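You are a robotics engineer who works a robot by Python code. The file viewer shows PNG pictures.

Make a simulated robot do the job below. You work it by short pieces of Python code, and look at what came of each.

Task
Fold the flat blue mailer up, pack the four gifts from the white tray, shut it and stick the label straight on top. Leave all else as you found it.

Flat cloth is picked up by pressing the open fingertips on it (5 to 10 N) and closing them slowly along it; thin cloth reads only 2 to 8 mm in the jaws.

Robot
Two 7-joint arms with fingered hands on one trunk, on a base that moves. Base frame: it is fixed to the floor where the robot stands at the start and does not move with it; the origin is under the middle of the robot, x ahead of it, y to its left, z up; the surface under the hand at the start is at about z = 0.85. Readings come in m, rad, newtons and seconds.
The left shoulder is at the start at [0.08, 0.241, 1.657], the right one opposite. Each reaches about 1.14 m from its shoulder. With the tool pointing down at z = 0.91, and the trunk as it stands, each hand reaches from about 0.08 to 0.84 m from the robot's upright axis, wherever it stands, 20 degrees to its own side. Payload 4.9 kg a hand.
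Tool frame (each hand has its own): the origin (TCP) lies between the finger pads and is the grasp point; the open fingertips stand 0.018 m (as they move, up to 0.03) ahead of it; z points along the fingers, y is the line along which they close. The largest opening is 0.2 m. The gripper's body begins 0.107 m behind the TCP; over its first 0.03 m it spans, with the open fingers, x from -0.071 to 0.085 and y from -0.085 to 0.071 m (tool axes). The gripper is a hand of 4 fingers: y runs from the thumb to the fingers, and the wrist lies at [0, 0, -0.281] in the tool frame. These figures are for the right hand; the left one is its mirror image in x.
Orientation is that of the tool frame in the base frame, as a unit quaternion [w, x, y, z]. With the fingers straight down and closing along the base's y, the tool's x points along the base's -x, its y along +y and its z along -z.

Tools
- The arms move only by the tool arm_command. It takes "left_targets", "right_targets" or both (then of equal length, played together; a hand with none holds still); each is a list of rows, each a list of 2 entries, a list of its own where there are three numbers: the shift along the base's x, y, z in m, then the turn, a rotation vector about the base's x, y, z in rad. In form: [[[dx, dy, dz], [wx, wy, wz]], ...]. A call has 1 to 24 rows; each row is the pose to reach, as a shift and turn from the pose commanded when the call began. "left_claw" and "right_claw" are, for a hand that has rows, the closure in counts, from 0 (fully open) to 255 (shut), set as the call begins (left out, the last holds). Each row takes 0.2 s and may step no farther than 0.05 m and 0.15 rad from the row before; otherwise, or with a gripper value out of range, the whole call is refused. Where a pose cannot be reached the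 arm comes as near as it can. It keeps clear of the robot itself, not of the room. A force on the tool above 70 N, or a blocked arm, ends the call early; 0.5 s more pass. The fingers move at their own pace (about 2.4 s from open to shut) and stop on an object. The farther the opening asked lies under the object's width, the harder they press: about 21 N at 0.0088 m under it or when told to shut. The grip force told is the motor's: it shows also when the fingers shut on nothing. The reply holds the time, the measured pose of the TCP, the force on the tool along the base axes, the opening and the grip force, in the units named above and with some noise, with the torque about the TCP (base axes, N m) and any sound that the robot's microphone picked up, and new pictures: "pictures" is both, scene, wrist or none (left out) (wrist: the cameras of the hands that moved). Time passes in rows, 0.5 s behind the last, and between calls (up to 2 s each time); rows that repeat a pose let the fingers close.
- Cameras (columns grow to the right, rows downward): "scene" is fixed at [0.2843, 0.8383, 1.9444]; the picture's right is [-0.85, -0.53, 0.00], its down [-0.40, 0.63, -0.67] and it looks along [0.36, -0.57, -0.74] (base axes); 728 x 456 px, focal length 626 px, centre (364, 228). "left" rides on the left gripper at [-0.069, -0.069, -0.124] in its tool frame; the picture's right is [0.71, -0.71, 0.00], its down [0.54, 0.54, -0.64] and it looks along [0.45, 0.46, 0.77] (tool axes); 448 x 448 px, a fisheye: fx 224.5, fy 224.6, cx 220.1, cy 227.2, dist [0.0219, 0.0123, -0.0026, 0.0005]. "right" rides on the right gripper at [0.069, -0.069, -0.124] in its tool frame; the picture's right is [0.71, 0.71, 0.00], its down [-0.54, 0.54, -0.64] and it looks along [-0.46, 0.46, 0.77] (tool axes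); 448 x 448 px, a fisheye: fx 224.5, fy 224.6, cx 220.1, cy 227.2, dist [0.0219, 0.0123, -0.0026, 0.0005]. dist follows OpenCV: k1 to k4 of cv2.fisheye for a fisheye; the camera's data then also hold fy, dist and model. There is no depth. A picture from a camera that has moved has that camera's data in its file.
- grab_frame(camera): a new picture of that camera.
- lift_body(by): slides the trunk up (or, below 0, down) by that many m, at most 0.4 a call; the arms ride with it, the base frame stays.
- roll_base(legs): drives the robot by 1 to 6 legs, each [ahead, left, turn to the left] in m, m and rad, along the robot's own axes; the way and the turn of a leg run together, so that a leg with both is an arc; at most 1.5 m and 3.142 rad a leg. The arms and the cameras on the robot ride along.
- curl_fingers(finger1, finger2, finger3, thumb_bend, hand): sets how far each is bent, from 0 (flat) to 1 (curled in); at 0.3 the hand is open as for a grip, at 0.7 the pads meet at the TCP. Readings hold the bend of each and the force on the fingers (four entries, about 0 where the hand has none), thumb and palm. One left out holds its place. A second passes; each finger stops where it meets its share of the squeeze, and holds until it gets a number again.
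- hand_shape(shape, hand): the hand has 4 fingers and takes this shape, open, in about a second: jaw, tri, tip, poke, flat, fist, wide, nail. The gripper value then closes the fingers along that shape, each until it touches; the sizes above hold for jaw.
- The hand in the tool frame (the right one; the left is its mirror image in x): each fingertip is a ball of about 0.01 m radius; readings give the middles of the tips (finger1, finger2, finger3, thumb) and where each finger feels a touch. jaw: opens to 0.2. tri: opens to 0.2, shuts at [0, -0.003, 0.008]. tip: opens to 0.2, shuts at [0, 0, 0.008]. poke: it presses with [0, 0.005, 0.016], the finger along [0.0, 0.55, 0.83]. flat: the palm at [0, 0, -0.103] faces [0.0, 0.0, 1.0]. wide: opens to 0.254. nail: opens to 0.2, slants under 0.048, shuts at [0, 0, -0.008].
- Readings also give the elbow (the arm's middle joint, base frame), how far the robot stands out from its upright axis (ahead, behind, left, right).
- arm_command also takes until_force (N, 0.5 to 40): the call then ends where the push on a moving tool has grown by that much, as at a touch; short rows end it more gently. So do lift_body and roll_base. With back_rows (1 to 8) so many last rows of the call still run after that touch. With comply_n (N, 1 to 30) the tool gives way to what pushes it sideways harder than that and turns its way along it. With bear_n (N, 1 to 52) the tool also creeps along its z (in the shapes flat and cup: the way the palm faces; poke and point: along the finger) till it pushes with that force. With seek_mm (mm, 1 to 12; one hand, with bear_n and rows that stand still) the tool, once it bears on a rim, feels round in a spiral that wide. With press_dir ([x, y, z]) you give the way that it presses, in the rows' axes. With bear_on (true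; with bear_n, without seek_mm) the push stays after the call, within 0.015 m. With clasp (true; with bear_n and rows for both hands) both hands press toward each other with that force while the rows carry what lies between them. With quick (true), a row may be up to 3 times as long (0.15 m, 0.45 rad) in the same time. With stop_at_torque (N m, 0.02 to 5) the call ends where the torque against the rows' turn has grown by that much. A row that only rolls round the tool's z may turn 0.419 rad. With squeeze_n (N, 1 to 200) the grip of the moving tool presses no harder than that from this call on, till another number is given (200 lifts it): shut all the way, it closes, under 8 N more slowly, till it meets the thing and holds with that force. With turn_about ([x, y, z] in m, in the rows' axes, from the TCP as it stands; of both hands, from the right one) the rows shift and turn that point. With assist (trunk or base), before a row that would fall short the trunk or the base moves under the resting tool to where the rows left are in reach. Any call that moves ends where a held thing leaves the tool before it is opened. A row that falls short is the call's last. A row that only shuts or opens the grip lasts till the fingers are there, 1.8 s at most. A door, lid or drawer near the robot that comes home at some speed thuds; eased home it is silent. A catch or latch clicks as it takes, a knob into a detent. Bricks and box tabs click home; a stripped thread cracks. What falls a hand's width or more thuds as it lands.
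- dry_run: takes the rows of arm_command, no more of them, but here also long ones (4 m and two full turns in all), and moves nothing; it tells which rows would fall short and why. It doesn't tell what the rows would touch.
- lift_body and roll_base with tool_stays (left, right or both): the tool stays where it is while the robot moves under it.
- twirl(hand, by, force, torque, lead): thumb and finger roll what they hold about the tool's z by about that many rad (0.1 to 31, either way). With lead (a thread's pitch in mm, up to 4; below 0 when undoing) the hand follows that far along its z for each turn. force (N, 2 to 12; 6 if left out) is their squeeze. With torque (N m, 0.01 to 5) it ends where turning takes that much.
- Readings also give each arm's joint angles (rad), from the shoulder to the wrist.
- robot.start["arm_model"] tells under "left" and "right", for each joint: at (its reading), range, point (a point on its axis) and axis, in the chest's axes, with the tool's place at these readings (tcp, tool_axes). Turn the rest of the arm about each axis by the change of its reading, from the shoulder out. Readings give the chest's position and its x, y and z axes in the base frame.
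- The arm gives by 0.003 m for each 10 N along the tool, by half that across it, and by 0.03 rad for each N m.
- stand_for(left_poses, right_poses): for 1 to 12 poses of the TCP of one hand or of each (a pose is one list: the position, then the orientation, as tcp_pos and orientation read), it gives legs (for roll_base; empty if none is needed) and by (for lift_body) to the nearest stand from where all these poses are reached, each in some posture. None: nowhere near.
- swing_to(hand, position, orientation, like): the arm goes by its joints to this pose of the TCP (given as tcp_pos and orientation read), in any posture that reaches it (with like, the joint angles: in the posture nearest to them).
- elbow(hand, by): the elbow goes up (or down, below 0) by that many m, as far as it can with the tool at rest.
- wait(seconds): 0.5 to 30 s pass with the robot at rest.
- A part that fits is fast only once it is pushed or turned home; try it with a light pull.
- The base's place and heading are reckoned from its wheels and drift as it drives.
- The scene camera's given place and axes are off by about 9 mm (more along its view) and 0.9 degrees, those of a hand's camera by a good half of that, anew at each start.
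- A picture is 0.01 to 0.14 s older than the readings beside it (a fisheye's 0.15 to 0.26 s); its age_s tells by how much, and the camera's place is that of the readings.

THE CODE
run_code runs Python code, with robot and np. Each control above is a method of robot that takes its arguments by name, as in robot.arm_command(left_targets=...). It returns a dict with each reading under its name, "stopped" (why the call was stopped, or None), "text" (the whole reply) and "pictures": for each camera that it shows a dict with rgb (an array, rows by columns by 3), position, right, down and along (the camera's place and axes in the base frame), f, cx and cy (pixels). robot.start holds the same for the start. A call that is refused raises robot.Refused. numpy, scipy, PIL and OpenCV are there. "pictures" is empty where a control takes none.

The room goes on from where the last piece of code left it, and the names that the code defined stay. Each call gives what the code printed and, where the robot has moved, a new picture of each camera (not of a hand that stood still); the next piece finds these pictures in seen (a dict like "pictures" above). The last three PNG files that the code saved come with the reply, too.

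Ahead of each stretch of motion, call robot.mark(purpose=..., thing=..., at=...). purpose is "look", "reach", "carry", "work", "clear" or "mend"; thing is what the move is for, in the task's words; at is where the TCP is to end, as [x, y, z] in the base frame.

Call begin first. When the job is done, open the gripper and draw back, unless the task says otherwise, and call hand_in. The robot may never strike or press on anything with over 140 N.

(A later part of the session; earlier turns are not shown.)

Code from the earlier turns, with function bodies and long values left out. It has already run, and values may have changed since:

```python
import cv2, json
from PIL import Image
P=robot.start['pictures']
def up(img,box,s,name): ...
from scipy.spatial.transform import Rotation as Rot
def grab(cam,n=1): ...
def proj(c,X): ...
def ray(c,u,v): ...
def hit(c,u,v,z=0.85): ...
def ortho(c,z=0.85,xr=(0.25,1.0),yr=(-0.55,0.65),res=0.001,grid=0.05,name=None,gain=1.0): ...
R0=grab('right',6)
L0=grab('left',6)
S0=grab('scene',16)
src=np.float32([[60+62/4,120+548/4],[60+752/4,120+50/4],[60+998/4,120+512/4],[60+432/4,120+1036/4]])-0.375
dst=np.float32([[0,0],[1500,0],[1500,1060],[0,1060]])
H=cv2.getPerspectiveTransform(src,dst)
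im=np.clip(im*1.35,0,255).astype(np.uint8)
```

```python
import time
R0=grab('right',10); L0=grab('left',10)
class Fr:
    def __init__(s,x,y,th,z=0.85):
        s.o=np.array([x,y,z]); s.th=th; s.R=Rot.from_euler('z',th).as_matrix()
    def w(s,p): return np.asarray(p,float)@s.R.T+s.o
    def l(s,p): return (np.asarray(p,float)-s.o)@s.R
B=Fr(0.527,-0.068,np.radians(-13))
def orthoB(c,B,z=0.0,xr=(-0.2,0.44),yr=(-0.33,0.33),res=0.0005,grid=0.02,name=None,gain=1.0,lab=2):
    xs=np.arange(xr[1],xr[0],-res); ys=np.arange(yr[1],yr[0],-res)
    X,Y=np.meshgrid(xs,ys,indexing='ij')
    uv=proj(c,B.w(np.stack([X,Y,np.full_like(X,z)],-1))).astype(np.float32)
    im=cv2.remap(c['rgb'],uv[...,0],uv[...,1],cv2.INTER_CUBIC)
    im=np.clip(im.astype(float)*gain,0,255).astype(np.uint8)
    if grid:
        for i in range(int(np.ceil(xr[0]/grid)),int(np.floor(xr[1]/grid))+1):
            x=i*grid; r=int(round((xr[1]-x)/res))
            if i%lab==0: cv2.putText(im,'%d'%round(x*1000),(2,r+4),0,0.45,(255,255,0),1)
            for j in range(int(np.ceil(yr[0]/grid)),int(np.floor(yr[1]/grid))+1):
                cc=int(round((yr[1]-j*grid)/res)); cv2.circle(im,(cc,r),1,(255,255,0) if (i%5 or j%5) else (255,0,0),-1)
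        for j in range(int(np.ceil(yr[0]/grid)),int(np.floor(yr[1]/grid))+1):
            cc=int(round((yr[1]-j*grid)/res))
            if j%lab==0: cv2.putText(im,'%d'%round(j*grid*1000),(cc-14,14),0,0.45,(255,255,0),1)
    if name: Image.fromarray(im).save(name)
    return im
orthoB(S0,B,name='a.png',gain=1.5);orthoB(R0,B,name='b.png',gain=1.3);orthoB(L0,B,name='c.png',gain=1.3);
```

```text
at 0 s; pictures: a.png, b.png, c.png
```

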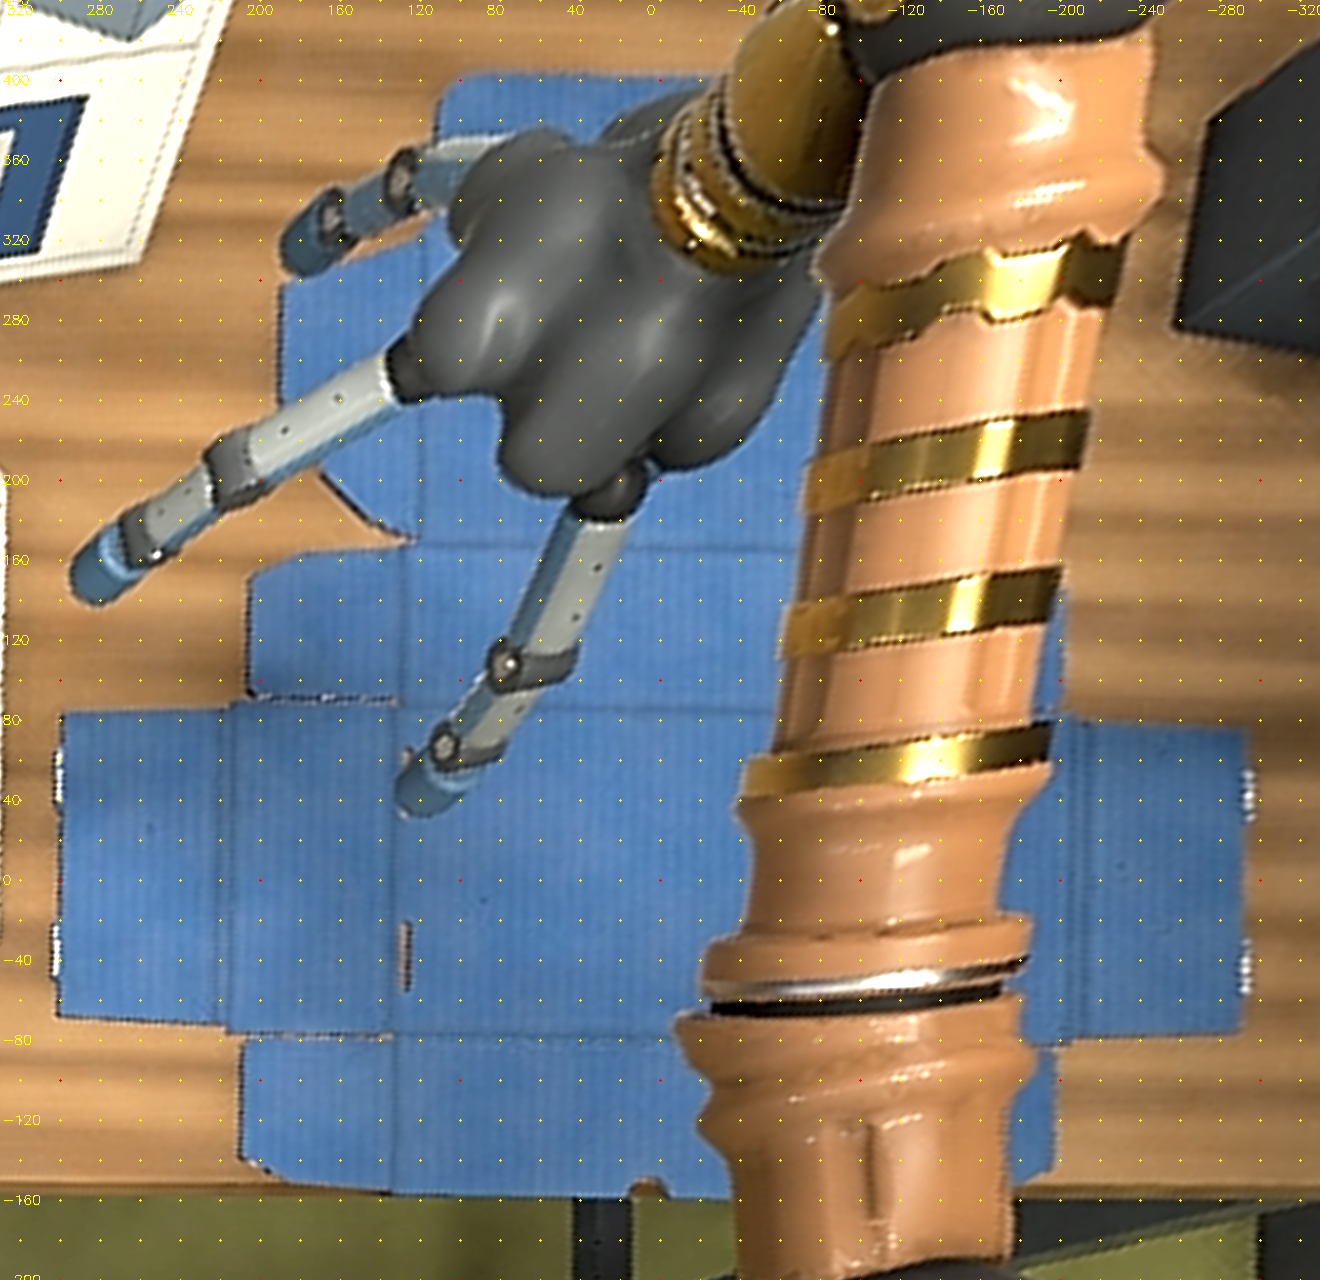

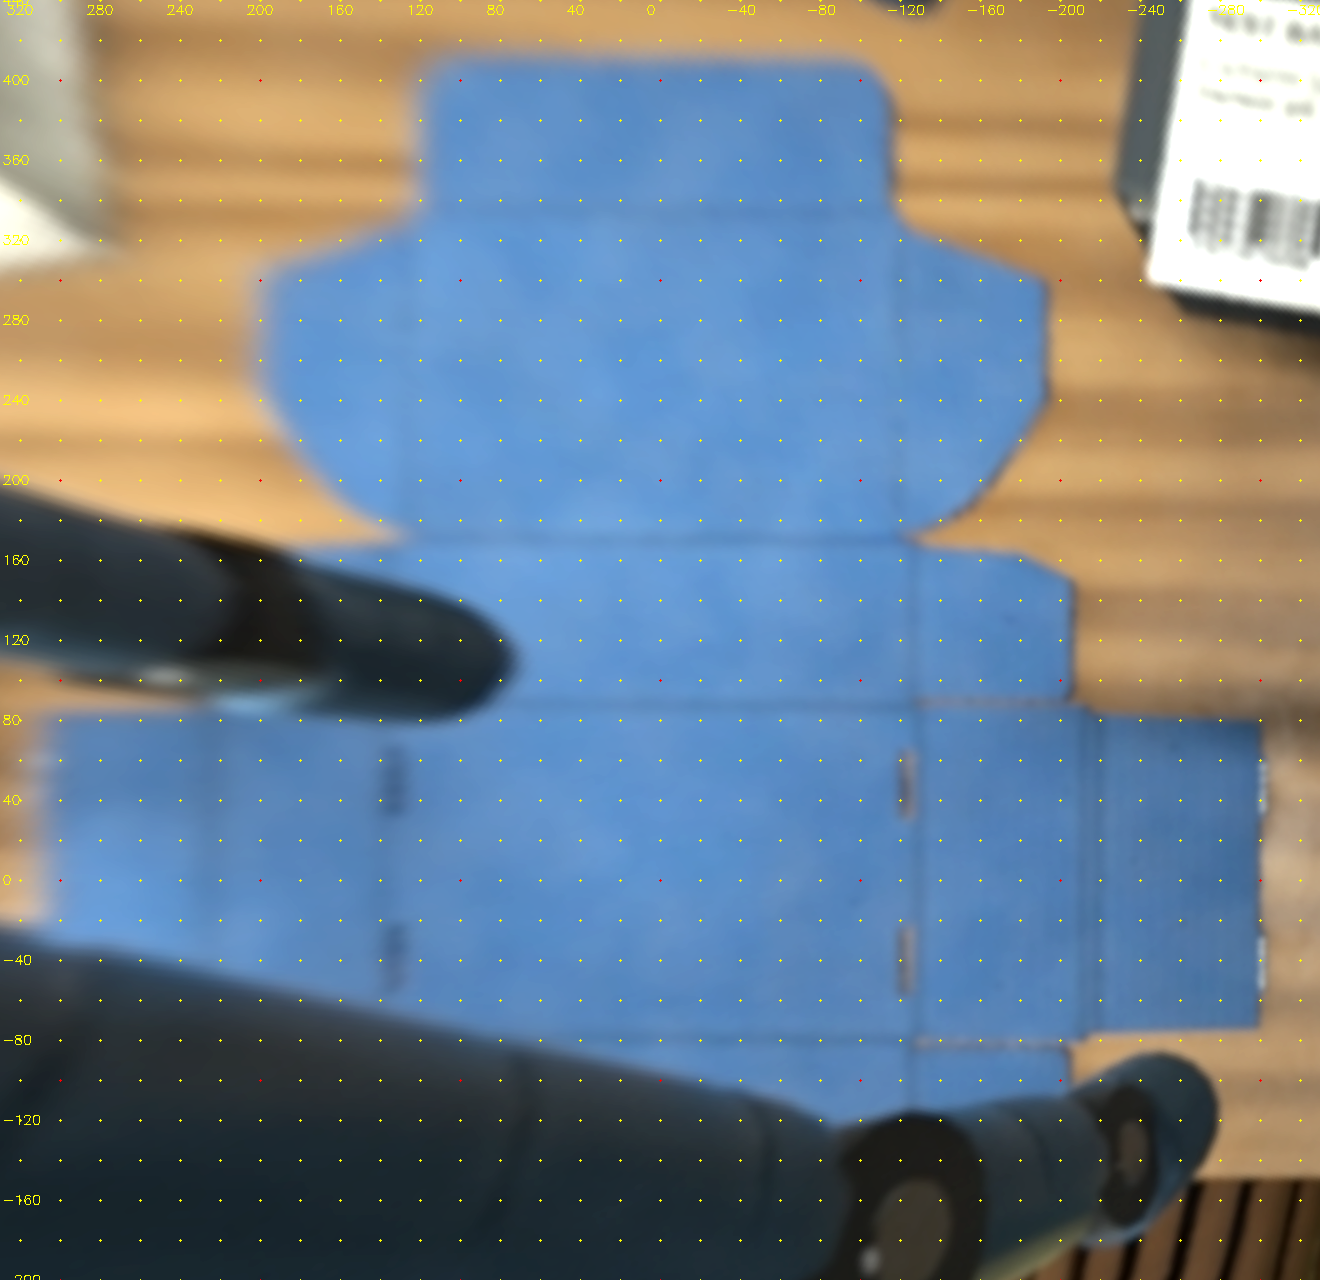

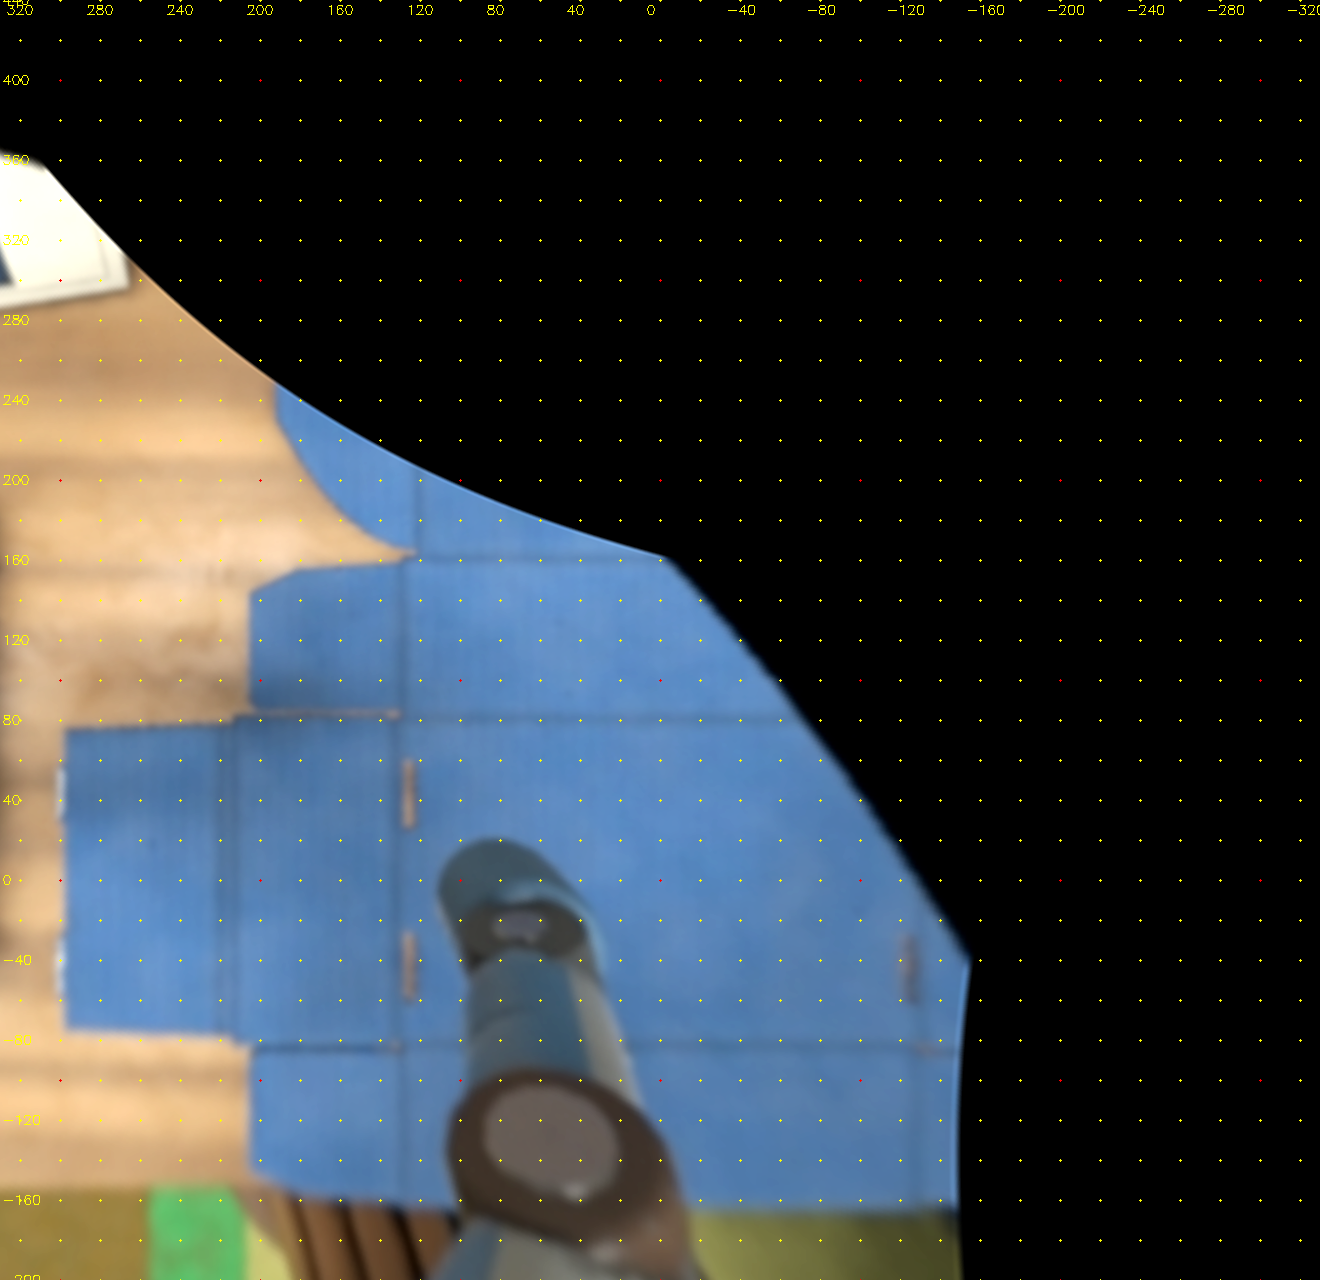

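```python
def q2R(q): return Rot.from_quat([q[1],q[2],q[3],q[0]]).as_matrix()
st=robot.start
pL=np.array(st['left_tcp_pos']); RL=q2R(st['left_orientation'])
pR=np.array(st['right_tcp_pos']); RR=q2R(st['right_orientation'])
def onplane(c,u,v,p0,n):
    d=ray(c,u,v); t=((p0-c['position'])@n)/(d@n); return c['position']+t*d
up(np.clip(S0['rgb']*1.5,0,255).astype(np.uint8),(320,160,460,305),9,'a.png')
up(np.clip(L0['rgb']*1.6,0,255).astype(np.uint8),(0,60,448,400),3,'b.png')
for nm,pts,n in [('f2',[(228,680),(185,810),(178,890),(165,925)],RL[:,0]),('f3',[(428,640),(485,763),(500,830),(513,868)],RL[:,1])]:
    for u,v in pts:
        X=onplane(S0,310+u/4-.375,60+v/4-.375,pL,n); print(nm,np.round(RL.T@(X-pL),4))
print(proj(L0,pL+np.array(st['left_fingertips'])@RL.T))
print(proj(R0,pR+np.array(st['right_fingertips'])@RR.T))
print(proj(S0,pL+np.array(st['left_fingertips'])@RL.T))
print([m for m in dir(robot) if not m.startswith('_')])
```

```text
f2 [-0.      0.0647 -0.1072]
f2 [ 0.      0.099  -0.0574]
f2 [ 0.      0.1058 -0.0092]
f2 [0.     0.1166 0.0039]
f3 [ 0.0591  0.     -0.1062]
f3 [ 0.0915  0.     -0.046 ]
f3 [ 0.1025  0.     -0.0066]
f3 [0.111  0.     0.0151]
[[ 96.13896117 116.14200536]
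 [144.62394666 277.98336982]
 [299.95285471 277.59316476]
 [348.79560563 115.71731154]]
[[345.85551541 113.54496142]
 [297.4615181  274.73116378]
 [142.69863109 275.74383005]
 [ 94.65668592 114.49415147]]
[[335.97978655 226.1033989 ]
 [352.87490921 289.83712218]
 [437.65170471 273.71308011]
 [413.79818255 212.93964256]]
['Refused', 'start']
at 0 s; pictures: a.png, b.png
```

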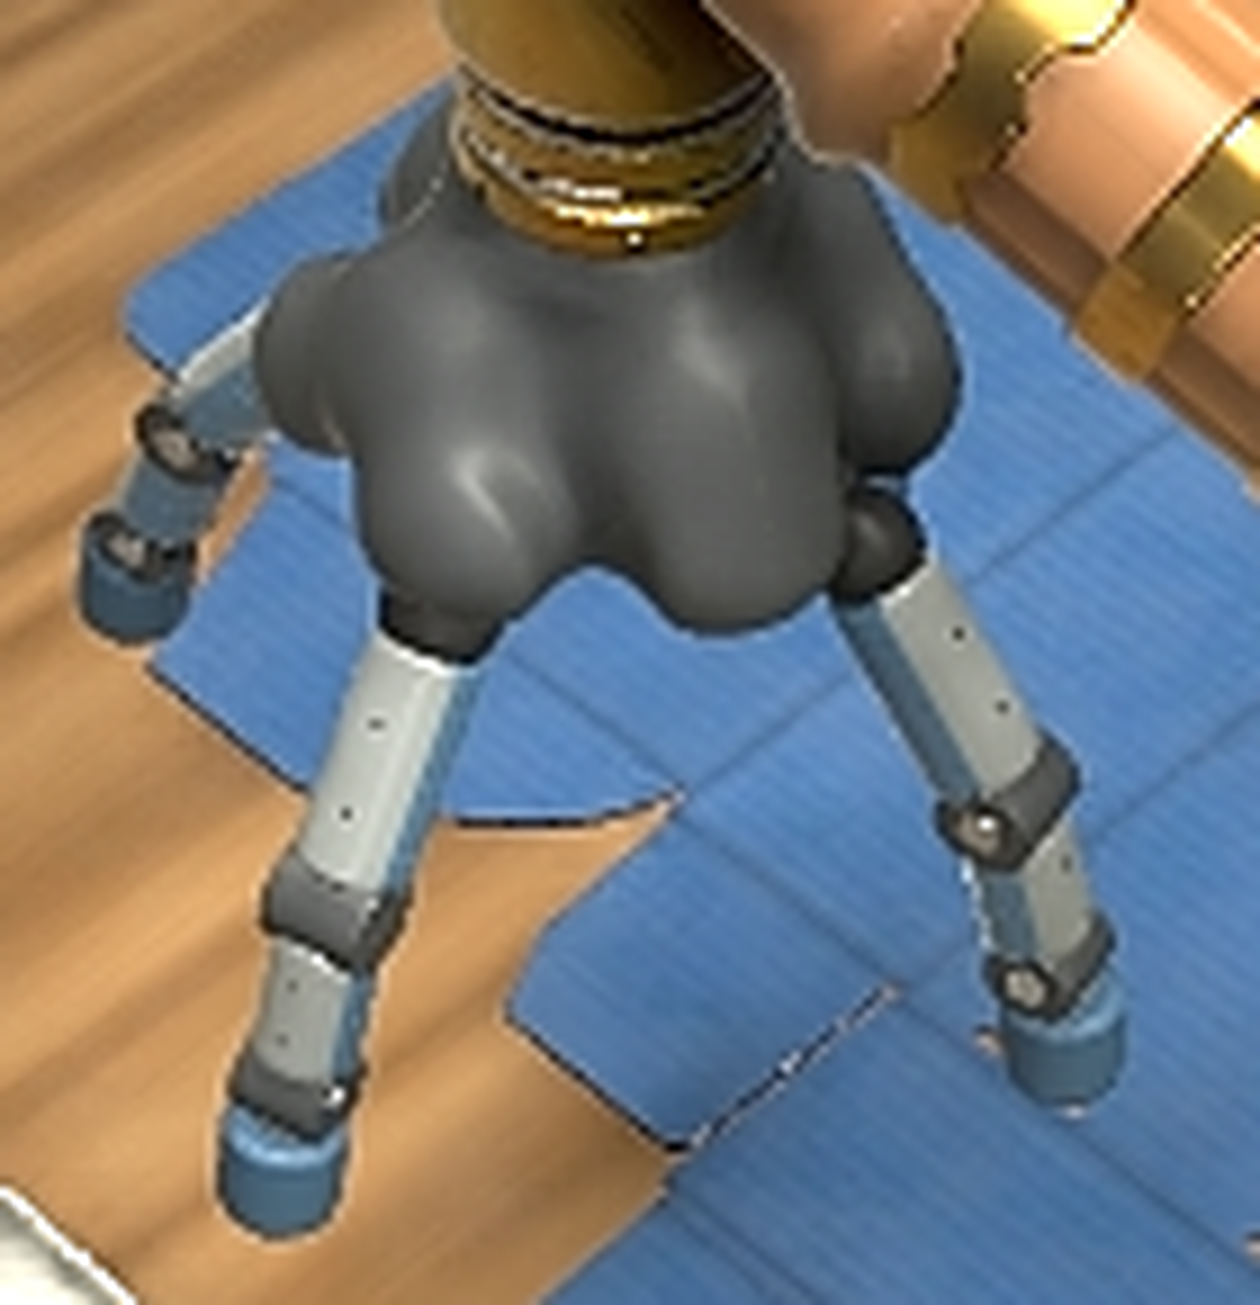

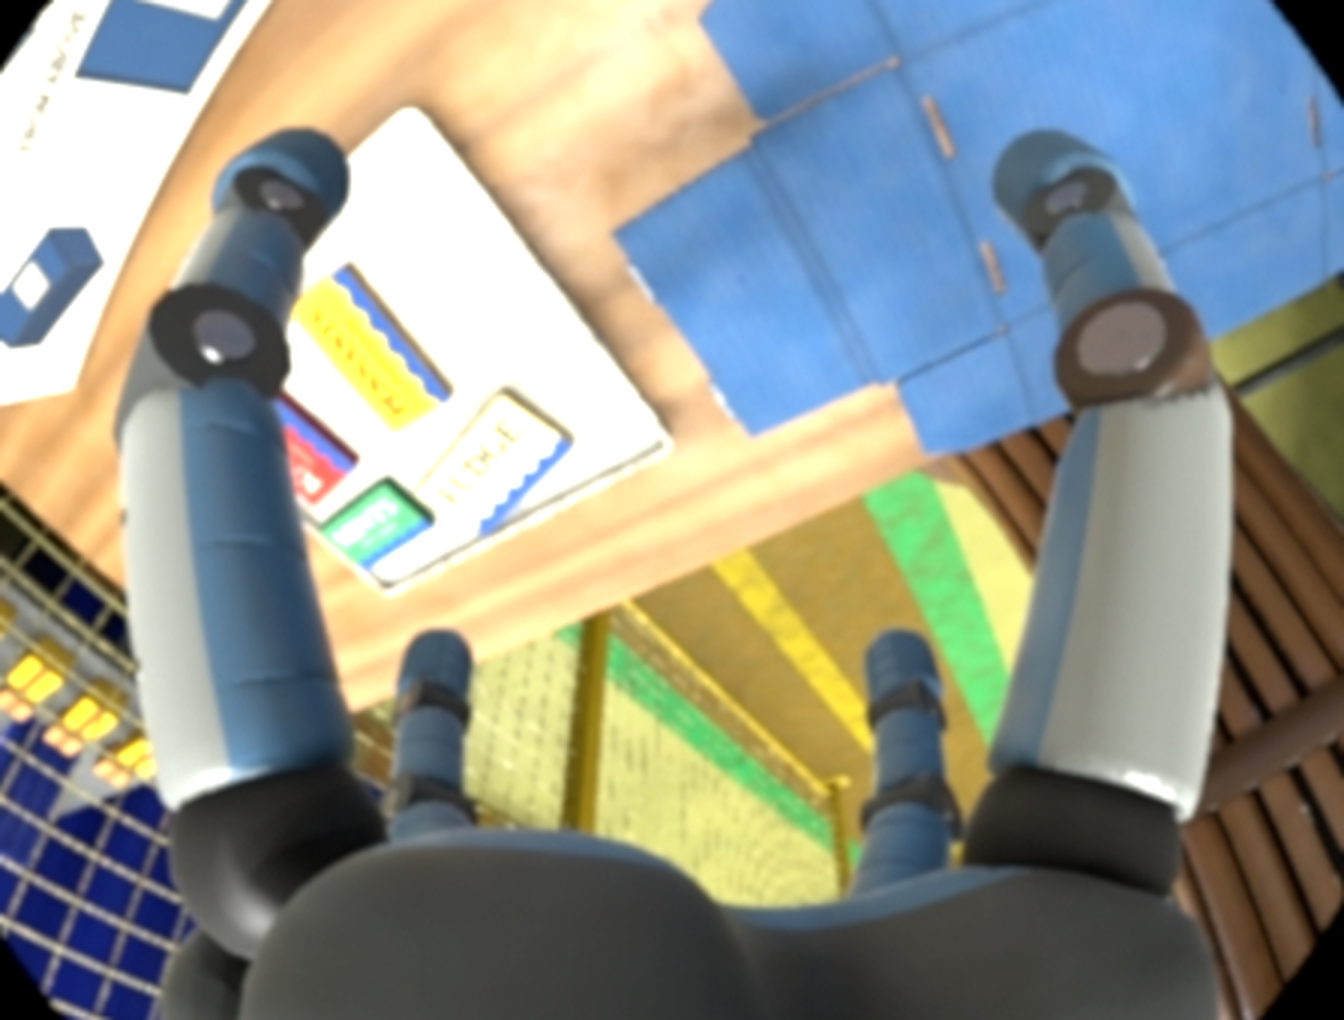

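```python
lib=r'''
import numpy as np, cv2
from PIL import Image
from scipy.spatial.transform import Rotation as Rot, Slerp
from scipy.optimize import least_squares
D=np.pi/180
def Rx(a): return Rot.from_euler('x',a*D).as_matrix()
def Ry(a): return Rot.from_euler('y',a*D).as_matrix()
def Rz(a): return Rot.from_euler('z',a*D).as_matrix()
RD=np.diag([-1.,1,-1])
def R2q(R):
    q=Rot.from_matrix(R).as_quat(); return [q[3],q[0],q[1],q[2]]
def unit(v): v=np.asarray(v,float); return v/np.linalg.norm(v)
# ---------- box model (mm, flat coords: x depth, y left), top face at z=T
T=0.003
def mk_panels():
    P={}
    def add(n,par,h0,ax,poly): P[n]=dict(par=par,h=np.array(list(h0)+[0.])/1000 if h0 is not None else None,ax=np.array(ax,float) if ax is not None else None,poly=np.array([list(p)+[0] for p in poly],float)/1000)
    add('base',None,None,None,[(-82,-131),(82,-131),(82,131),(-82,131)])
    add('front','base',(-82,0),(0,1,0),[(-82,-128),(-82,128),(-162,128),(-162,-128)])
    add('back','base',(82,0),(0,-1,0),[(82,-128),(162,-128),(162,128),(82,128)])
    add('lid','back',(162,0),(0,-1,0),[(162,-120),(322,-120),(322,120),(162,120)])
    add('tuck','lid',(322,0),(0,-1,0),[(322,-116),(383,-113),(397,-100),(397,100),(383,113),(322,116)])
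    for s,n in((1,'L'),(-1,'R')):
        for sx,w in((-1,'front'),(1,'back')):
            add('ear'+w[0].upper()+n,w,(0,s*128),(s,0,0),[(sx*85,s*128),(sx*159,s*128),(sx*156,s*182),(sx*145,s*205),(sx*88,s*205),(sx*85,s*202)])
        add('out'+n,'base',(0,s*131),(s,0,0),[(-82,s*131),(82,s*131),(82,s*213),(-82,s*213)])
        add('top'+n,'out'+n,(0,s*213),(s,0,0),[(-79,s*213),(79,s*213),(79,s*221),(-79,s*221)])
        add('in'+n,'top'+n,(0,s*221),(s,0,0),[(-78,s*221),(78,s*221),(75,s*297),(-75,s*297)])
        add('dust'+n,'lid',(0,s*120),(s,0,0),[(165,s*120),(318,s*120),(293,s*192),(230,s*192),(205,s*178),(182,s*160),(170,s*140)])
    return P
PAN=mk_panels()
def box_T(ang):
    out={}
    for n,p in PAN.items():
        if p['par'] is None: out[n]=(np.eye(3),np.array([0,0,T/2])); continue
        Rp,tp=out[p['par']]; Rl=Rot.from_rotvec(p['ax']*ang.get(n,0)*D).as_matrix()
        out[n]=(Rp@Rl,Rp@(p['h']-Rl@p['h'])+tp)
    return out
def box_polys(ang,off=0.):
    Ts=box_T(ang); return {n:(PAN[n]['poly']+[0,0,off])@Ts[n][0].T+Ts[n][1] for n in PAN}
# ---------- hand model
def finger_pts(tip,slant=0.):
    tip=np.asarray(tip,float); return tip
FD={'right':[(1,0),(0,1),(-1,0),(0,-1)],'left':[(-1,0),(0,1),(1,0),(0,-1)]}
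def hand_caps(hand,tips,slants=(0,0,0,0)):
    caps=[]
    for d,tip,sl in zip(FD[hand],tips,slants):
        e=np.array([d[0],d[1],0.]); tip=np.asarray(tip,float); r=tip@e; z=tip[2]
        b=np.array([0.058,-0.110]); j3=np.array([r+0.02*np.sin(sl*D),z-0.02*np.cos(sl*D)])
        v=j3-b; L=np.linalg.norm(v); l1,l2=0.069,0.040
        if L>=l1+l2: j2=b+v*l1/(l1+l2)
        else:
            a=np.arccos(np.clip((l1*l1+L*L-l2*l2)/(2*l1*L),-1,1)); a0=np.arctan2(v[0],v[1]); j2=b+l1*np.array([np.sin(a0+a),np.cos(a0+a)])
        pts=[e*q[0]+[0,0,q[1]] for q in (b,j2,j3)]+[tip]
        for i in range(3): caps.append((pts[i],pts[i+1],0.0105))
        caps.append((e*0.045+[0,0,-0.128],e*0.04+[0,0,-0.145],0.026))
    for sx in(1,-1):
        for sy in(1,-1): caps.append((np.array([sx*.038,sy*.038,-0.125]),np.array([sx*.03,sy*.03,-0.145]),0.024))
    sx=1 if hand=='right' else -1
    caps.append((np.array([sx*.069,-.069,-.124]),np.array([sx*.05,-.05,-.14]),0.016))
    caps.append((np.array([0,0,-.14]),np.array([0,0,-.24]),0.038))
    caps.append((np.array([0,0,-.281]),np.array([0,0,-.282]),0.05))
    return caps
def jaw_tip_z(r): return 0.019-0.119*(1-np.sqrt(1-((r-0.06)/0.119)**2))
def jaw_tips(hand,rs):
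    if np.isscalar(rs): rs=[rs]*4
    return [np.array([d[0]*r,d[1]*r,jaw_tip_z(r)]) for d,r in zip(FD[hand],rs)]
def xf_caps(caps,p,R): return [(p+R@a,p+R@b,r) for a,b,r in caps]
def cap_pts(caps,step=0.006):
    P=[];Rr=[];I=[]
    for i,(a,b,r) in enumerate(caps):
        n=max(2,int(np.linalg.norm(b-a)/step)+1)
        P.append(np.linspace(a,b,n)); Rr+= [r]*n; I+=[i]*n
    return np.vstack(P),np.array(Rr),np.array(I)
def poly_dist(P,poly):
    n=unit(np.cross(poly[1]-poly[0],poly[2]-poly[1])); d=(P-poly[0])@n; Q=P-np.outer(d,n)
    ins=np.ones(len(P),bool); best=np.full(len(P),9.)
    for i in range(len(poly)):
        a=poly[i]; e=poly[(i+1)%len(poly)]-a
        ins&=(np.cross(e,Q-a)@n)>=0
        t=np.clip((P-a)@e/(e@e),0,1); best=np.minimum(best,np.linalg.norm(P-a-np.outer(t,e),axis=1))
    return np.where(ins,np.abs(d),best)
def clear_box(caps,Bf,ang,lim=0.01):
    P,Rr,I=cap_pts(caps); Pl=Bf.l(P); out={}
    for n,poly in box_polys(ang).items():
        d=poly_dist(Pl,poly)-Rr-T/2; k=d.argmin()
        if d[k]<lim: out[n]=(round(d[k]*1000,1),int(I[k]))
    d=Pl[:,2]-Rr; d=np.where(Pl[:,0]>-0.16,d,9); k=d.argmin()
    if d[k]<lim: out['table']=(round(d[k]*1000,1),int(I[k]))
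    return out
def clear_caps(c1,c2):
    P1,R1,I1=cap_pts(c1,0.01);P2,R2,I2=cap_pts(c2,0.01)
    d=np.linalg.norm(P1[:,None]-P2[None],axis=2)-R1[:,None]-R2[None]; k=np.unravel_index(d.argmin(),d.shape)
    return round(d[k]*1000,1),int(I1[k[0]]),int(I2[k[1]])
def draw3(Bf,ang,capsets,name,views=('top','front','side'),sc=1000,ctr=(0.05,0,0.15),size=560):
    ims=[]
    V={'top':np.array([[0,-1,0],[-1,0,0],[0,0,1.]]),'front':np.array([[0,-1,0],[0,0,-1],[-1,0,0.]]),'side':np.array([[1,0,0],[0,0,-1],[0,-1,0.]])}
    for v in views:
        M=V[v]; im=np.full((size,size,3),255,np.uint8)
        f=lambda X:np.round(((np.asarray(X)-ctr)@M.T)[...,:2]*sc+size/2).astype(np.int32)
        for col,caps in zip([(220,120,60),(60,170,80),(150,150,150)],capsets):
            ov=im.copy()
            for a,b,r in caps: cv2.line(ov,tuple(map(int,f(Bf.l(a)))),tuple(map(int,f(Bf.l(b)))),col,int(2*r*sc))
            im=cv2.addWeighted(im,0.45,ov,0.55,0)
        for n,poly in box_polys(ang).items(): cv2.polylines(im,[f(poly)],True,(0,40,200),1,cv2.LINE_AA)
        cv2.putText(im,v,(5,15),0,0.5,(0,0,0),1); ims.append(im)
    im=np.hstack(ims)
    if name: Image.fromarray(im).save(name)
    return im
'''
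open('lib1.py','w').write(lib); exec(lib)
AM=robot.start['arm_model']
def fk(hand,q,chest):
    m=AM[hand]; Rr=np.eye(3); t=np.zeros(3); pts=[]
    for i in range(7):
        p=np.array(m['point'][i]); ax=unit(m['axis'][i]); pts.append(Rr@p+t)
        Rl=Rot.from_rotvec(ax*(q[i]-m['at'][i])).as_matrix()
        t=Rr@(p-Rl@p)+t; Rr=Rr@Rl
    cp,cR=chest
    return cp+cR@(Rr@np.array(m['tcp'])+t), cR@Rr@np.array(m['tool_axes']).T, np.array(pts)@cR.T+cp
def chest_of(r): return np.array(r['chest position']),np.array(r['chest axes']).T
for h in('left','right'):
    p,R,pts=fk(h,st[h+'_joint angles'],chest_of(st)); print(p,np.round(R,3),np.round(pts,3))
    print(np.linalg.norm(pts[3]-pts[1]),np.linalg.norm(pts[5]-pts[3]))
for nm,uv in dict(farR=(455,73),farL=(5,353),nearR=(660,184),dispA=(464.5,149.5),dispB=(439,129),dispC=(497,134),cardR=(309.5,248),cardL=(168,379)).items():
    X=hit(S0,*uv); print(nm,np.round(X,3),np.round(B.l(X),3))
```

```text
[0.64924795 0.18270251 1.06746978] [[-1.     0.     0.003]
 [ 0.     1.     0.   ]
 [-0.003  0.    -1.   ]] [[0.08  0.241 1.768]
 [0.08  0.241 1.658]
 [0.119 0.234 1.53 ]
 [0.249 0.217 1.243]
 [0.386 0.204 1.25 ]
 [0.648 0.183 1.348]
 [0.649 0.183 1.278]]
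0.4491742967631754 0.4148651231896757
[ 0.54788694 -0.39265898  1.0796884 ] [[-1.    -0.     0.002]
 [-0.     1.    -0.   ]
 [-0.002 -0.    -1.   ]] [[ 0.08  -0.241  1.768]
 [ 0.08  -0.241  1.658]
 [ 0.096 -0.251  1.525]
 [ 0.172 -0.285  1.221]
 [ 0.303 -0.323  1.24 ]
 [ 0.547 -0.393  1.36 ]
 [ 0.547 -0.393  1.29 ]]
0.4490975250533018 0.4148999863997475
farR [ 0.918 -0.685  0.85 ] [ 0.52  -0.513  0.   ]
farL [1.24  0.667 0.85 ] [0.529 0.876 0.   ]
nearR [ 0.262 -0.524  0.85 ] [-0.155 -0.504  0.   ]
dispA [ 0.737 -0.381  0.85 ] [ 0.275 -0.258  0.   ]
dispB [ 0.834 -0.421  0.85 ] [ 0.379 -0.275  0.   ]
dispC [ 0.69  -0.486  0.85 ] [ 0.253 -0.371  0.   ]
cardR [0.886 0.119 0.85 ] [0.307 0.263 0.   ]
cardL [0.923 0.536 0.85 ] [0.251 0.677 0.   ]
at 0 s; pictures: none, as the robot has not moved
```

```python
lib2=r'''
LAST=[robot.start]; LOG=[]
def pose(h,r=None):
    r=r or LAST[0]; return np.array(r[h+'_tcp_pos'],float),q2R(r[h+'_orientation'])
def W(p,R=None,Bf=None):
    Bf=Bf or B
    return (Bf.w(p),Bf.R@R)
def interp(start,wps,n,smooth=0):
    P=[start]+list(wps)
    ps=np.array([p for p,_ in P]); rs=Rot.from_matrix([R for _,R in P])
    seg=np.array([max(np.linalg.norm(ps[i+1]-ps[i])/0.05,(rs[i+1]*rs[i].inv()).magnitude()/0.15,1e-4) for i in range(len(P)-1)])
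    s=np.r_[0,np.cumsum(seg)]
    if n is None: return s[-1]
    t=np.linspace(0,s[-1],n+1)[1:]; t[-1]=s[-1]
    pp=np.stack([np.interp(t,s,ps[:,k]) for k in range(3)],1); rr=Slerp(s,rs)(t).as_matrix()
    if smooth and n>2:
        q=np.vstack([ps[0],pp])
        for _ in range(smooth): q[1:-1]=0.25*q[:-2]+0.5*q[1:-1]+0.25*q[2:]
        pp=q[1:]
    return list(zip(pp,rr))
def rows_of(start,poses):
    return [[(p-start[0]).tolist(),Rot.from_matrix(R@start[1].T).as_rotvec().tolist()] for p,R in poses]
def plan(L=None,R=None,speed=0.9,n=None,smooth=0):
    ws={h:w for h,w in(('left',L),('right',R)) if w is not None}
    if n is None: n=max(1,int(np.ceil(max(interp(pose(h),w,None) for h,w in ws.items())/speed)))
    return {h:interp(pose(h),w,n,smooth) for h,w in ws.items()}
def dry(pl,start=None):
    kw={h+'_targets':rows_of(pose(h),ps) for h,ps in pl.items()}
    n=len(list(kw.values())[0])
    if n>24:
        idx=np.round(np.linspace(0,n-1,24)).astype(int); kw={k:[v[i] for i in idx] for k,v in kw.items()}
    r=robot.dry_run(**kw); print(r['text']); return r
def show(r=None,hands=('left','right')):
    r=r or LAST[0]
    extra=[l for l in r['text'].split('\n') if not l.startswith(('left_','right_','t:','trunk','robot x','stands','chest'))]
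    print('t',r.get('t'),'stopped',r.get('stopped'),extra)
    for h in hands:
        p,R=pose(h,r); Rb=B.R.T@R
        print(' ',h,'p',np.round(B.l(p)*1000,1),'z',np.round(Rb[:,2],2),'y',np.round(Rb[:,1],2),'F',np.round(B.R.T@np.array(r[h+'_force']),1),'w',r[h+'_grip_width'],'ff',r.get(h+'_finger forces'),'q',r[h+'_joint angles'])
        oth={k:v for k,v in r.items() if k.startswith(h+'_') and k[len(h)+1:] not in('tcp_pos','orientation','force','moment','grip_width','gripper_force','shape','bend','finger forces','fingertips','joint angles','elbow')}
        if oth: print('   ',oth)
def note(r):
    if 'left_tcp_pos' in r: LAST[0]=r; LOG.append({k:v for k,v in r.items() if k!='pictures'})
    return r
def run(pl,lc=None,rc=None,quiet=False,hold=0,**kw):
    pl={h:list(ps)+[ps[-1]]*hold for h,ps in pl.items()}
    n=len(list(pl.values())[0]); k=int(np.ceil(n/24)); cuts=np.round(np.linspace(0,n,k+1)).astype(int)
    for a,b in zip(cuts[:-1],cuts[1:]):
        args={h+'_targets':rows_of(pose(h),ps[a:b]) for h,ps in pl.items()}
        if lc is not None: args['left_claw']=int(round(lc))
        if rc is not None: args['right_claw']=int(round(rc))
        r=note(robot.arm_command(**args,**kw))
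        if r['stopped']: break
    if not quiet: show(r,tuple(pl))
    return r
def claw(w): return int(round(255*(1-w/0.2)))
def tipsW(h,r=None):
    r=r or LAST[0]; p,R=pose(h,r); return p+np.array(r[h+'_fingertips'])@R.T
def tipsB(h,r=None): return B.l(tipsW(h,r))
def mark(purpose,thing,at): robot.mark(purpose=purpose,thing=thing,at=[float(x) for x in at])
def arm_caps(h,r=None):
    r=r or LAST[0]; _,_,pts=fk(h,r[h+'_joint angles'],chest_of(r)); return [(pts[5],pts[3],0.05),(pts[3],pts[1],0.06)]
def cur_caps(h,r=None,slants=(0,0,0,0)):
    r=r or LAST[0]; return xf_caps(hand_caps(h,r[h+'_fingertips'],slants),*pose(h,r))
'''
open('lib2.py','w').write(lib2); exec(lib2)
RLh=Ry(-40)@Rz(180)@RD
RRn=Rx(15)@RD
Lwp=[W([0.04,0.14,0.17],Ry(-20)@Rz(-88)@RD),W([-0.02,0.03,0.05],RLh)]
Rwp=[W([0.345,-0.125,0.08],RRn)]
pl=plan(L=Lwp,R=Rwp); print(len(pl['left'])); dry(pl)
pl2=plan(R=[W([0.345,-0.125,0.0],RRn)]); dry(pl2)
pl2=plan(L=Lwp+[W([-0.02,0.03,0.015],RLh)]); dry(pl2);
```

```text
26
right hand would fall short: row 24 (row 24: the arm is stretched; short by 0.009 m and 0.0 rad; the last pose is in reach with the trunk moved by -0.05 m; with assist the robot looks for a place from which the rows are in reach)
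left fingertips at the last pose, as now bent (base frame): [[0.436, -0.015, 0.824], [0.493, -0.141, 0.895], [0.601, -0.053, 0.965], [0.544, 0.073, 0.895]]
right fingertips at the last pose, as now bent (base frame): [[0.729, -0.239, 0.923], [0.859, -0.162, 0.952], [0.941, -0.289, 0.924], [0.811, -0.368, 0.895]]
right hand would fall short: row 8, 9 (row 8: the arm is stretched; short by 0.015 m and 0.017 rad; the last pose is in reach with the trunk moved by -0.1 m; with assist the robot looks for a place from which the rows are in reach)
right fingertips at the last pose, as now bent (base frame): [[0.729, -0.239, 0.843], [0.859, -0.162, 0.872], [0.941, -0.289, 0.844], [0.811, -0.368, 0.815]]
left hand would fall short: row 22, 23 (row 22: the arm would meet the other arm; short by 0.001 m and 0.157 rad; another posture of the arm reaches the last pose; with assist the robot looks for a place from which the rows are in reach)
left fingertips at the last pose, as now bent (base frame): [[0.436, -0.015, 0.789], [0.493, -0.141, 0.86], [0.601, -0.053, 0.93], [0.544, 0.073, 0.86]]
at 0 s; pictures: scene
```

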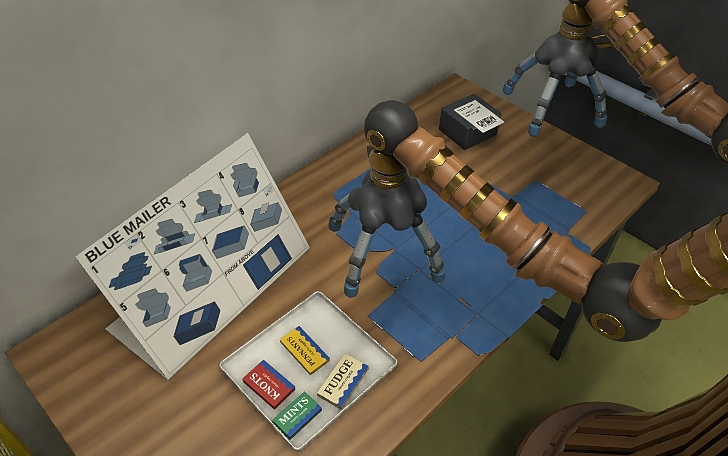

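```python
mark('reach','front wall of the mailer',B.w([-0.2,-0.06,0.04]))
r=note(robot.hand_shape(shape='nail',hand='right')); print(r['text'])
for tilt in (15,25,35):
    Rf=Ry(-tilt)@Rz(-90)@RD
    pl=plan(L=[W([0.08,0.15,0.16],Rx(-8)@Rz(-88)@RD),W([0.03,0.06,0.03],Rx(-15)@Rz(180)@RD)],R=[W([-0.15,-0.12,0.12],Rf),W([-0.16,-0.07,0.0],Rf)])
    print(tilt,len(pl['left']),np.round(Rf,2)); dry(pl)
```

```text
t: 0.9
left_tcp_pos: [0.6521, 0.181, 1.0639]
left_orientation: [-0.001, -0.001, 1.0, 0.0]
left_force: [0.8, 0.4, -0.1]
left_moment: [0.04, -0.02, 0.0]
left_grip_width: 0.1998
left_gripper_force: 0.1
left_shape: jaw
left_bend: [0.3, 0.3, 0.3, 0.3]
left_finger forces: [0.1, 0.1, 0.0, 0.1, 0.1, 0.1]
left_fingertips: [[-0.1095, 0.0002, 0.0079], [0.0001, 0.1104, 0.0078], [0.1098, -0.0002, 0.0076], [0.0001, -0.1097, 0.0083]]
left_joint angles: [-0.159, 0.297, 0.07, 1.632, -0.023, -1.927, 1.655]
left_elbow: [0.2489, 0.2168, 1.241]
right_tcp_pos: [0.5508, -0.3941, 1.0763]
right_orientation: [-0.001, 0.0, 1.0, 0.0]
right_force: [-0.1, -0.6, -1.1]
right_moment: [0.01, 0.0, -0.01]
right_grip_width: 0.2001
right_gripper_force: 0.1
right_shape: nail
right_bend: [0.0, 0.3, 0.0, 0.3]
right_finger forces: [0.0, 0.1, 0.0, 0.1, 0.0, 0.0]
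right_fingertips: [[0.1446, 0.0, -0.0113], [0.0001, 0.1093, 0.0084], [-0.1442, 0.0, -0.0117], [-0.0007, -0.1092, 0.0085]]
right_joint angles: [0.543, 0.14, -0.251, 1.881, 0.038, -2.014, -1.847]
right_elbow: [0.1738, -0.2845, 1.2202]
trunk travel left (down, up): [-0.675, 0.165]
robot x, y, heading: [0.0048, -0.0037, -0.005]
stands out: [0.773, 0.3, 0.329, 0.516]
chest position: [0.0058, -0.0014, 1.6579]
chest axes: [[1.0, 0.0, -0.0036], [0.0, 1.0, 0.0006], [0.0036, -0.0006, 1.0]]
15 26 [[-0.    0.97  0.26]
 [ 1.    0.    0.  ]
 [-0.    0.26 -0.97]]
left hand would fall short: row 23, 24 (row 23: joint 3, 7 at its end (1 is at the shoulder); short by 0.003 m and 0.96 rad; another posture of the arm reaches the last pose; with assist the robot looks for a place from which the rows are in reach)
left fingertips at the last pose, as now bent (base frame): [[0.462, 0.009, 0.873], [0.545, -0.12, 0.901], [0.676, -0.041, 0.873], [0.593, 0.087, 0.844]]
right fingertips at the last pose, as now bent (base frame): [[0.385, 0.042, 0.862], [0.46, -0.123, 0.872], [0.32, -0.238, 0.862], [0.254, -0.075, 0.815]]
25 26 [[-0.    0.91  0.42]
 [ 1.    0.    0.  ]
 [-0.    0.42 -0.91]]
left hand would fall short: row 23, 24 (row 23: joint 3, 7 at its end (1 is at the shoulder); short by 0.003 m and 0.96 rad; another posture of the arm reaches the last pose; with assist the robot looks for a place from which the rows are in reach)
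left fingertips at the last pose, as now bent (base frame): [[0.462, 0.009, 0.873], [0.545, -0.12, 0.901], [0.676, -0.041, 0.873], [0.593, 0.087, 0.844]]
right fingertips at the last pose, as now bent (base frame): [[0.383, 0.043, 0.861], [0.455, -0.121, 0.89], [0.318, -0.238, 0.862], [0.262, -0.077, 0.798]]
35 26 [[-0.    0.82  0.57]
 [ 1.    0.    0.  ]
 [-0.    0.57 -0.82]]
left hand would fall short: row 23, 24 (row 23: joint 3, 7 at its end (1 is at the shoulder); short by 0.003 m and 0.96 rad; another posture of the arm reaches the last pose; with assist the robot looks for a place from which the rows are in reach)
left fingertips at the last pose, as now bent (base frame): [[0.462, 0.009, 0.873], [0.545, -0.12, 0.901], [0.676, -0.041, 0.873], [0.593, 0.087, 0.844]]
right fingertips at the last pose, as now bent (base frame): [[0.382, 0.043, 0.86], [0.447, -0.12, 0.907], [0.317, -0.237, 0.861], [0.272, -0.079, 0.782]]
at 1 s; pictures: scene
```

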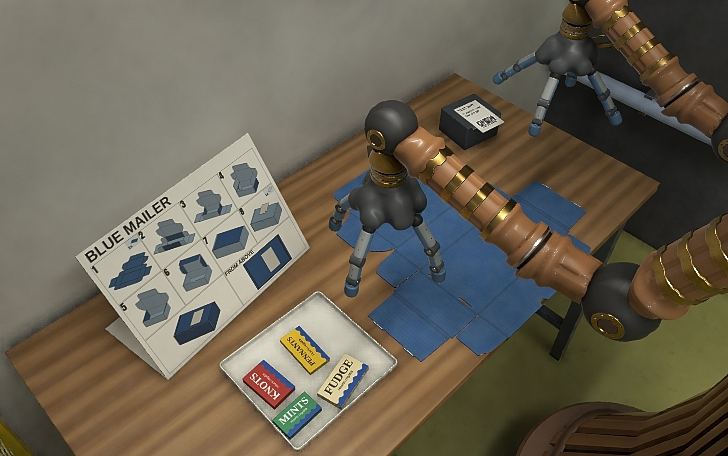

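```python
def rows_of(start,poses):
    out=[]; prev=np.zeros(3)
    for p,R in poses:
        v=Rot.from_matrix(R@start[1].T).as_rotvec(); a=np.linalg.norm(v)
        if a>1e-6:
            alt=v/a*(a-2*np.pi)
            if np.linalg.norm(alt-prev)<np.linalg.norm(v-prev): v=alt
        prev=v; out.append([(p-start[0]).tolist(),v.tolist()])
    return out
Rn=grab('right',3)
r=note(robot.hand_shape(shape='poke',hand='right')); print({k:v for k,v in r.items() if k.startswith('right')})
Rp=grab('right',3); Sp=grab('scene',3)
Image.fromarray(np.hstack([cv2.resize(np.clip(Rp['rgb']*1.5,0,255).astype(np.uint8),(700,700),interpolation=cv2.INTER_CUBIC),cv2.resize(np.clip(Sp['rgb'][0:150,490:640]*1.6,0,255).astype(np.uint8),(700,700),interpolation=cv2.INTER_CUBIC)])).save('a.png')
```

```text
{'right_tcp_pos': [0.5509, -0.3941, 1.0764], 'right_orientation': [-0.001, 0.0, 1.0, 0.0], 'right_force': [-0.7, 0.8, -1.1], 'right_moment': [-0.01, -0.01, 0.04], 'right_grip_width': 0.0, 'right_gripper_force': 0.1, 'right_shape': 'poke', 'right_bend': [0.75, 0.75, 0.76, 0.84], 'right_finger forces': [0.0, 0.0, 0.1, 0.0, 0.0, 0.0], 'right_fingertips': [[0.0329, -0.0001, -0.0365], [0.0006, 0.0329, -0.0343], [-0.0321, 0.001, -0.0376], [-0.0005, 0.0047, 0.0059]], 'right_joint angles': [0.543, 0.14, -0.251, 1.881, 0.04, -2.014, -1.847], 'right_elbow': [0.1738, -0.2845, 1.2202]}
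at 2 s; pictures: scene, right, a.png
```

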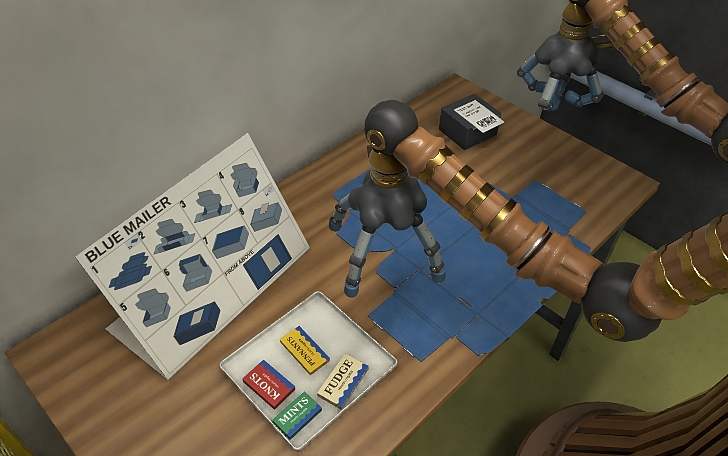

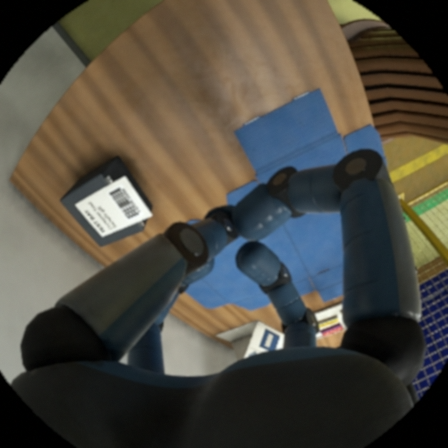

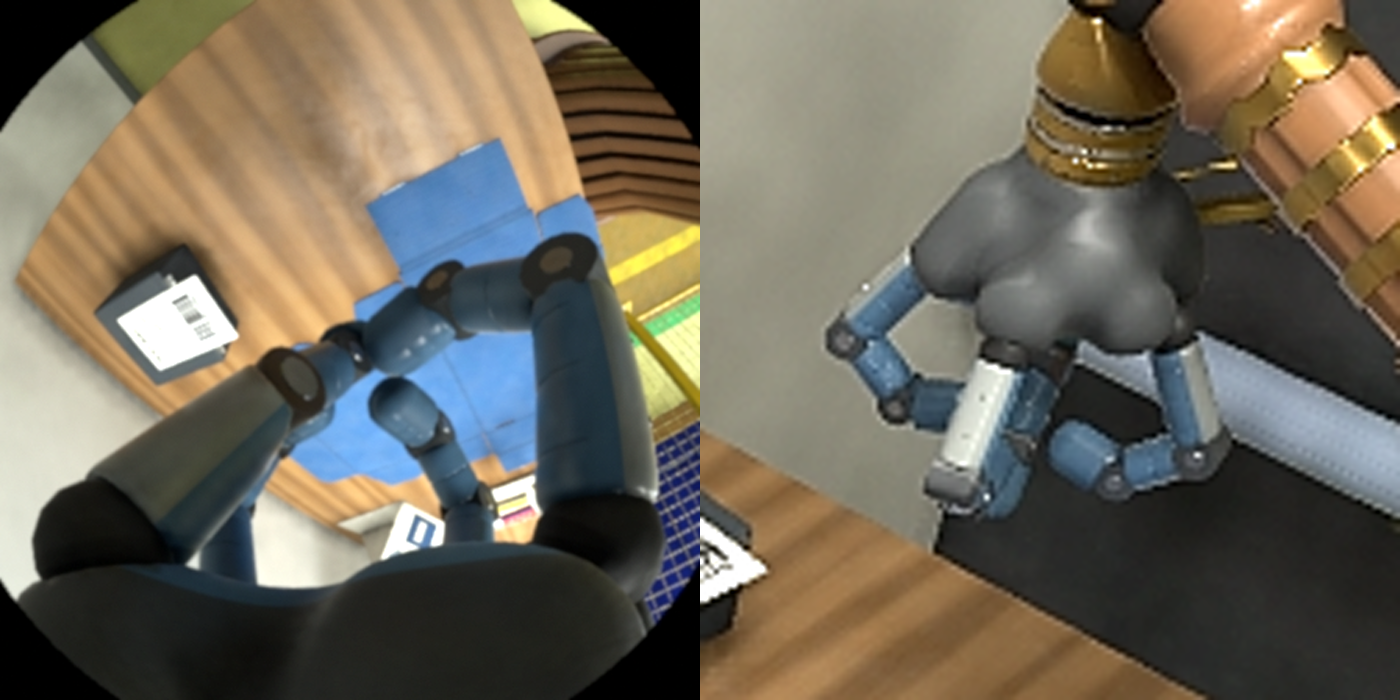

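```python
POKE_SL=(100,100,100,33)
def tip_pose(tipB,Rb,tip_t,Bf=None):
    return W(np.asarray(tipB,float)-Rb@np.asarray(tip_t,float),Rb,Bf)
POKE=np.array([-0.0005,0.0047,0.0059])
RLh=Rx(-20)@Rz(180)@RD
Rf=Ry(-25)@Rz(-90)@RD
Lwp=[W([0.06,0.18,0.15],Rx(-8)@Rz(-88)@RD),W([0.03,0.08,0.06],RLh)]
Rwp=[W([-0.10,-0.19,0.13],Ry(-15)@Rz(-55)@RD),tip_pose([-0.178,-0.09,0.03],Rf,POKE)]
pl=plan(L=Lwp,R=Rwp,smooth=3); print(len(pl['left'])); dry(pl)
for i in range(0,len(pl['left']),4):
    cl=xf_caps(hand_caps('left',jaw_tips('left',max(0.01,0.11-0.1*i/12))),*pl['left'][i]); cr=xf_caps(hand_caps('right',r['right_fingertips'],POKE_SL),*pl['right'][i])
    print(i,clear_box(cl,B,{},0.03),clear_box(cr,B,{},0.03),clear_caps(cl,cr))
OBS=[('scene',S0,robot.start),('right',R0,robot.start),('left',L0,robot.start)]
```

```text
26
every row is in reach
left fingertips at the last pose, as now bent (base frame): [[0.466, 0.028, 0.903], [0.55, -0.098, 0.941], [0.68, -0.023, 0.903], [0.597, 0.103, 0.865]]
right fingertips at the last pose, as now bent (base frame): [[0.319, -0.076, 0.918], [0.342, -0.115, 0.93], [0.305, -0.14, 0.92], [0.333, -0.113, 0.881]]
0 {} {} (np.float64(354.8), 13, 4)
4 {} {} (np.float64(326.5), 20, 4)
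8 {} {} (np.float64(277.7), 20, 4)
12 {} {} (np.float64(258.9), 20, 4)
16 {} {} (np.float64(246.9), 20, 16)
20 {} {} (np.float64(217.2), 18, 4)
24 {} {'front': (np.float64(27.7), 14)} (np.float64(193.4), 18, 4)
at 2 s; pictures: scene
```

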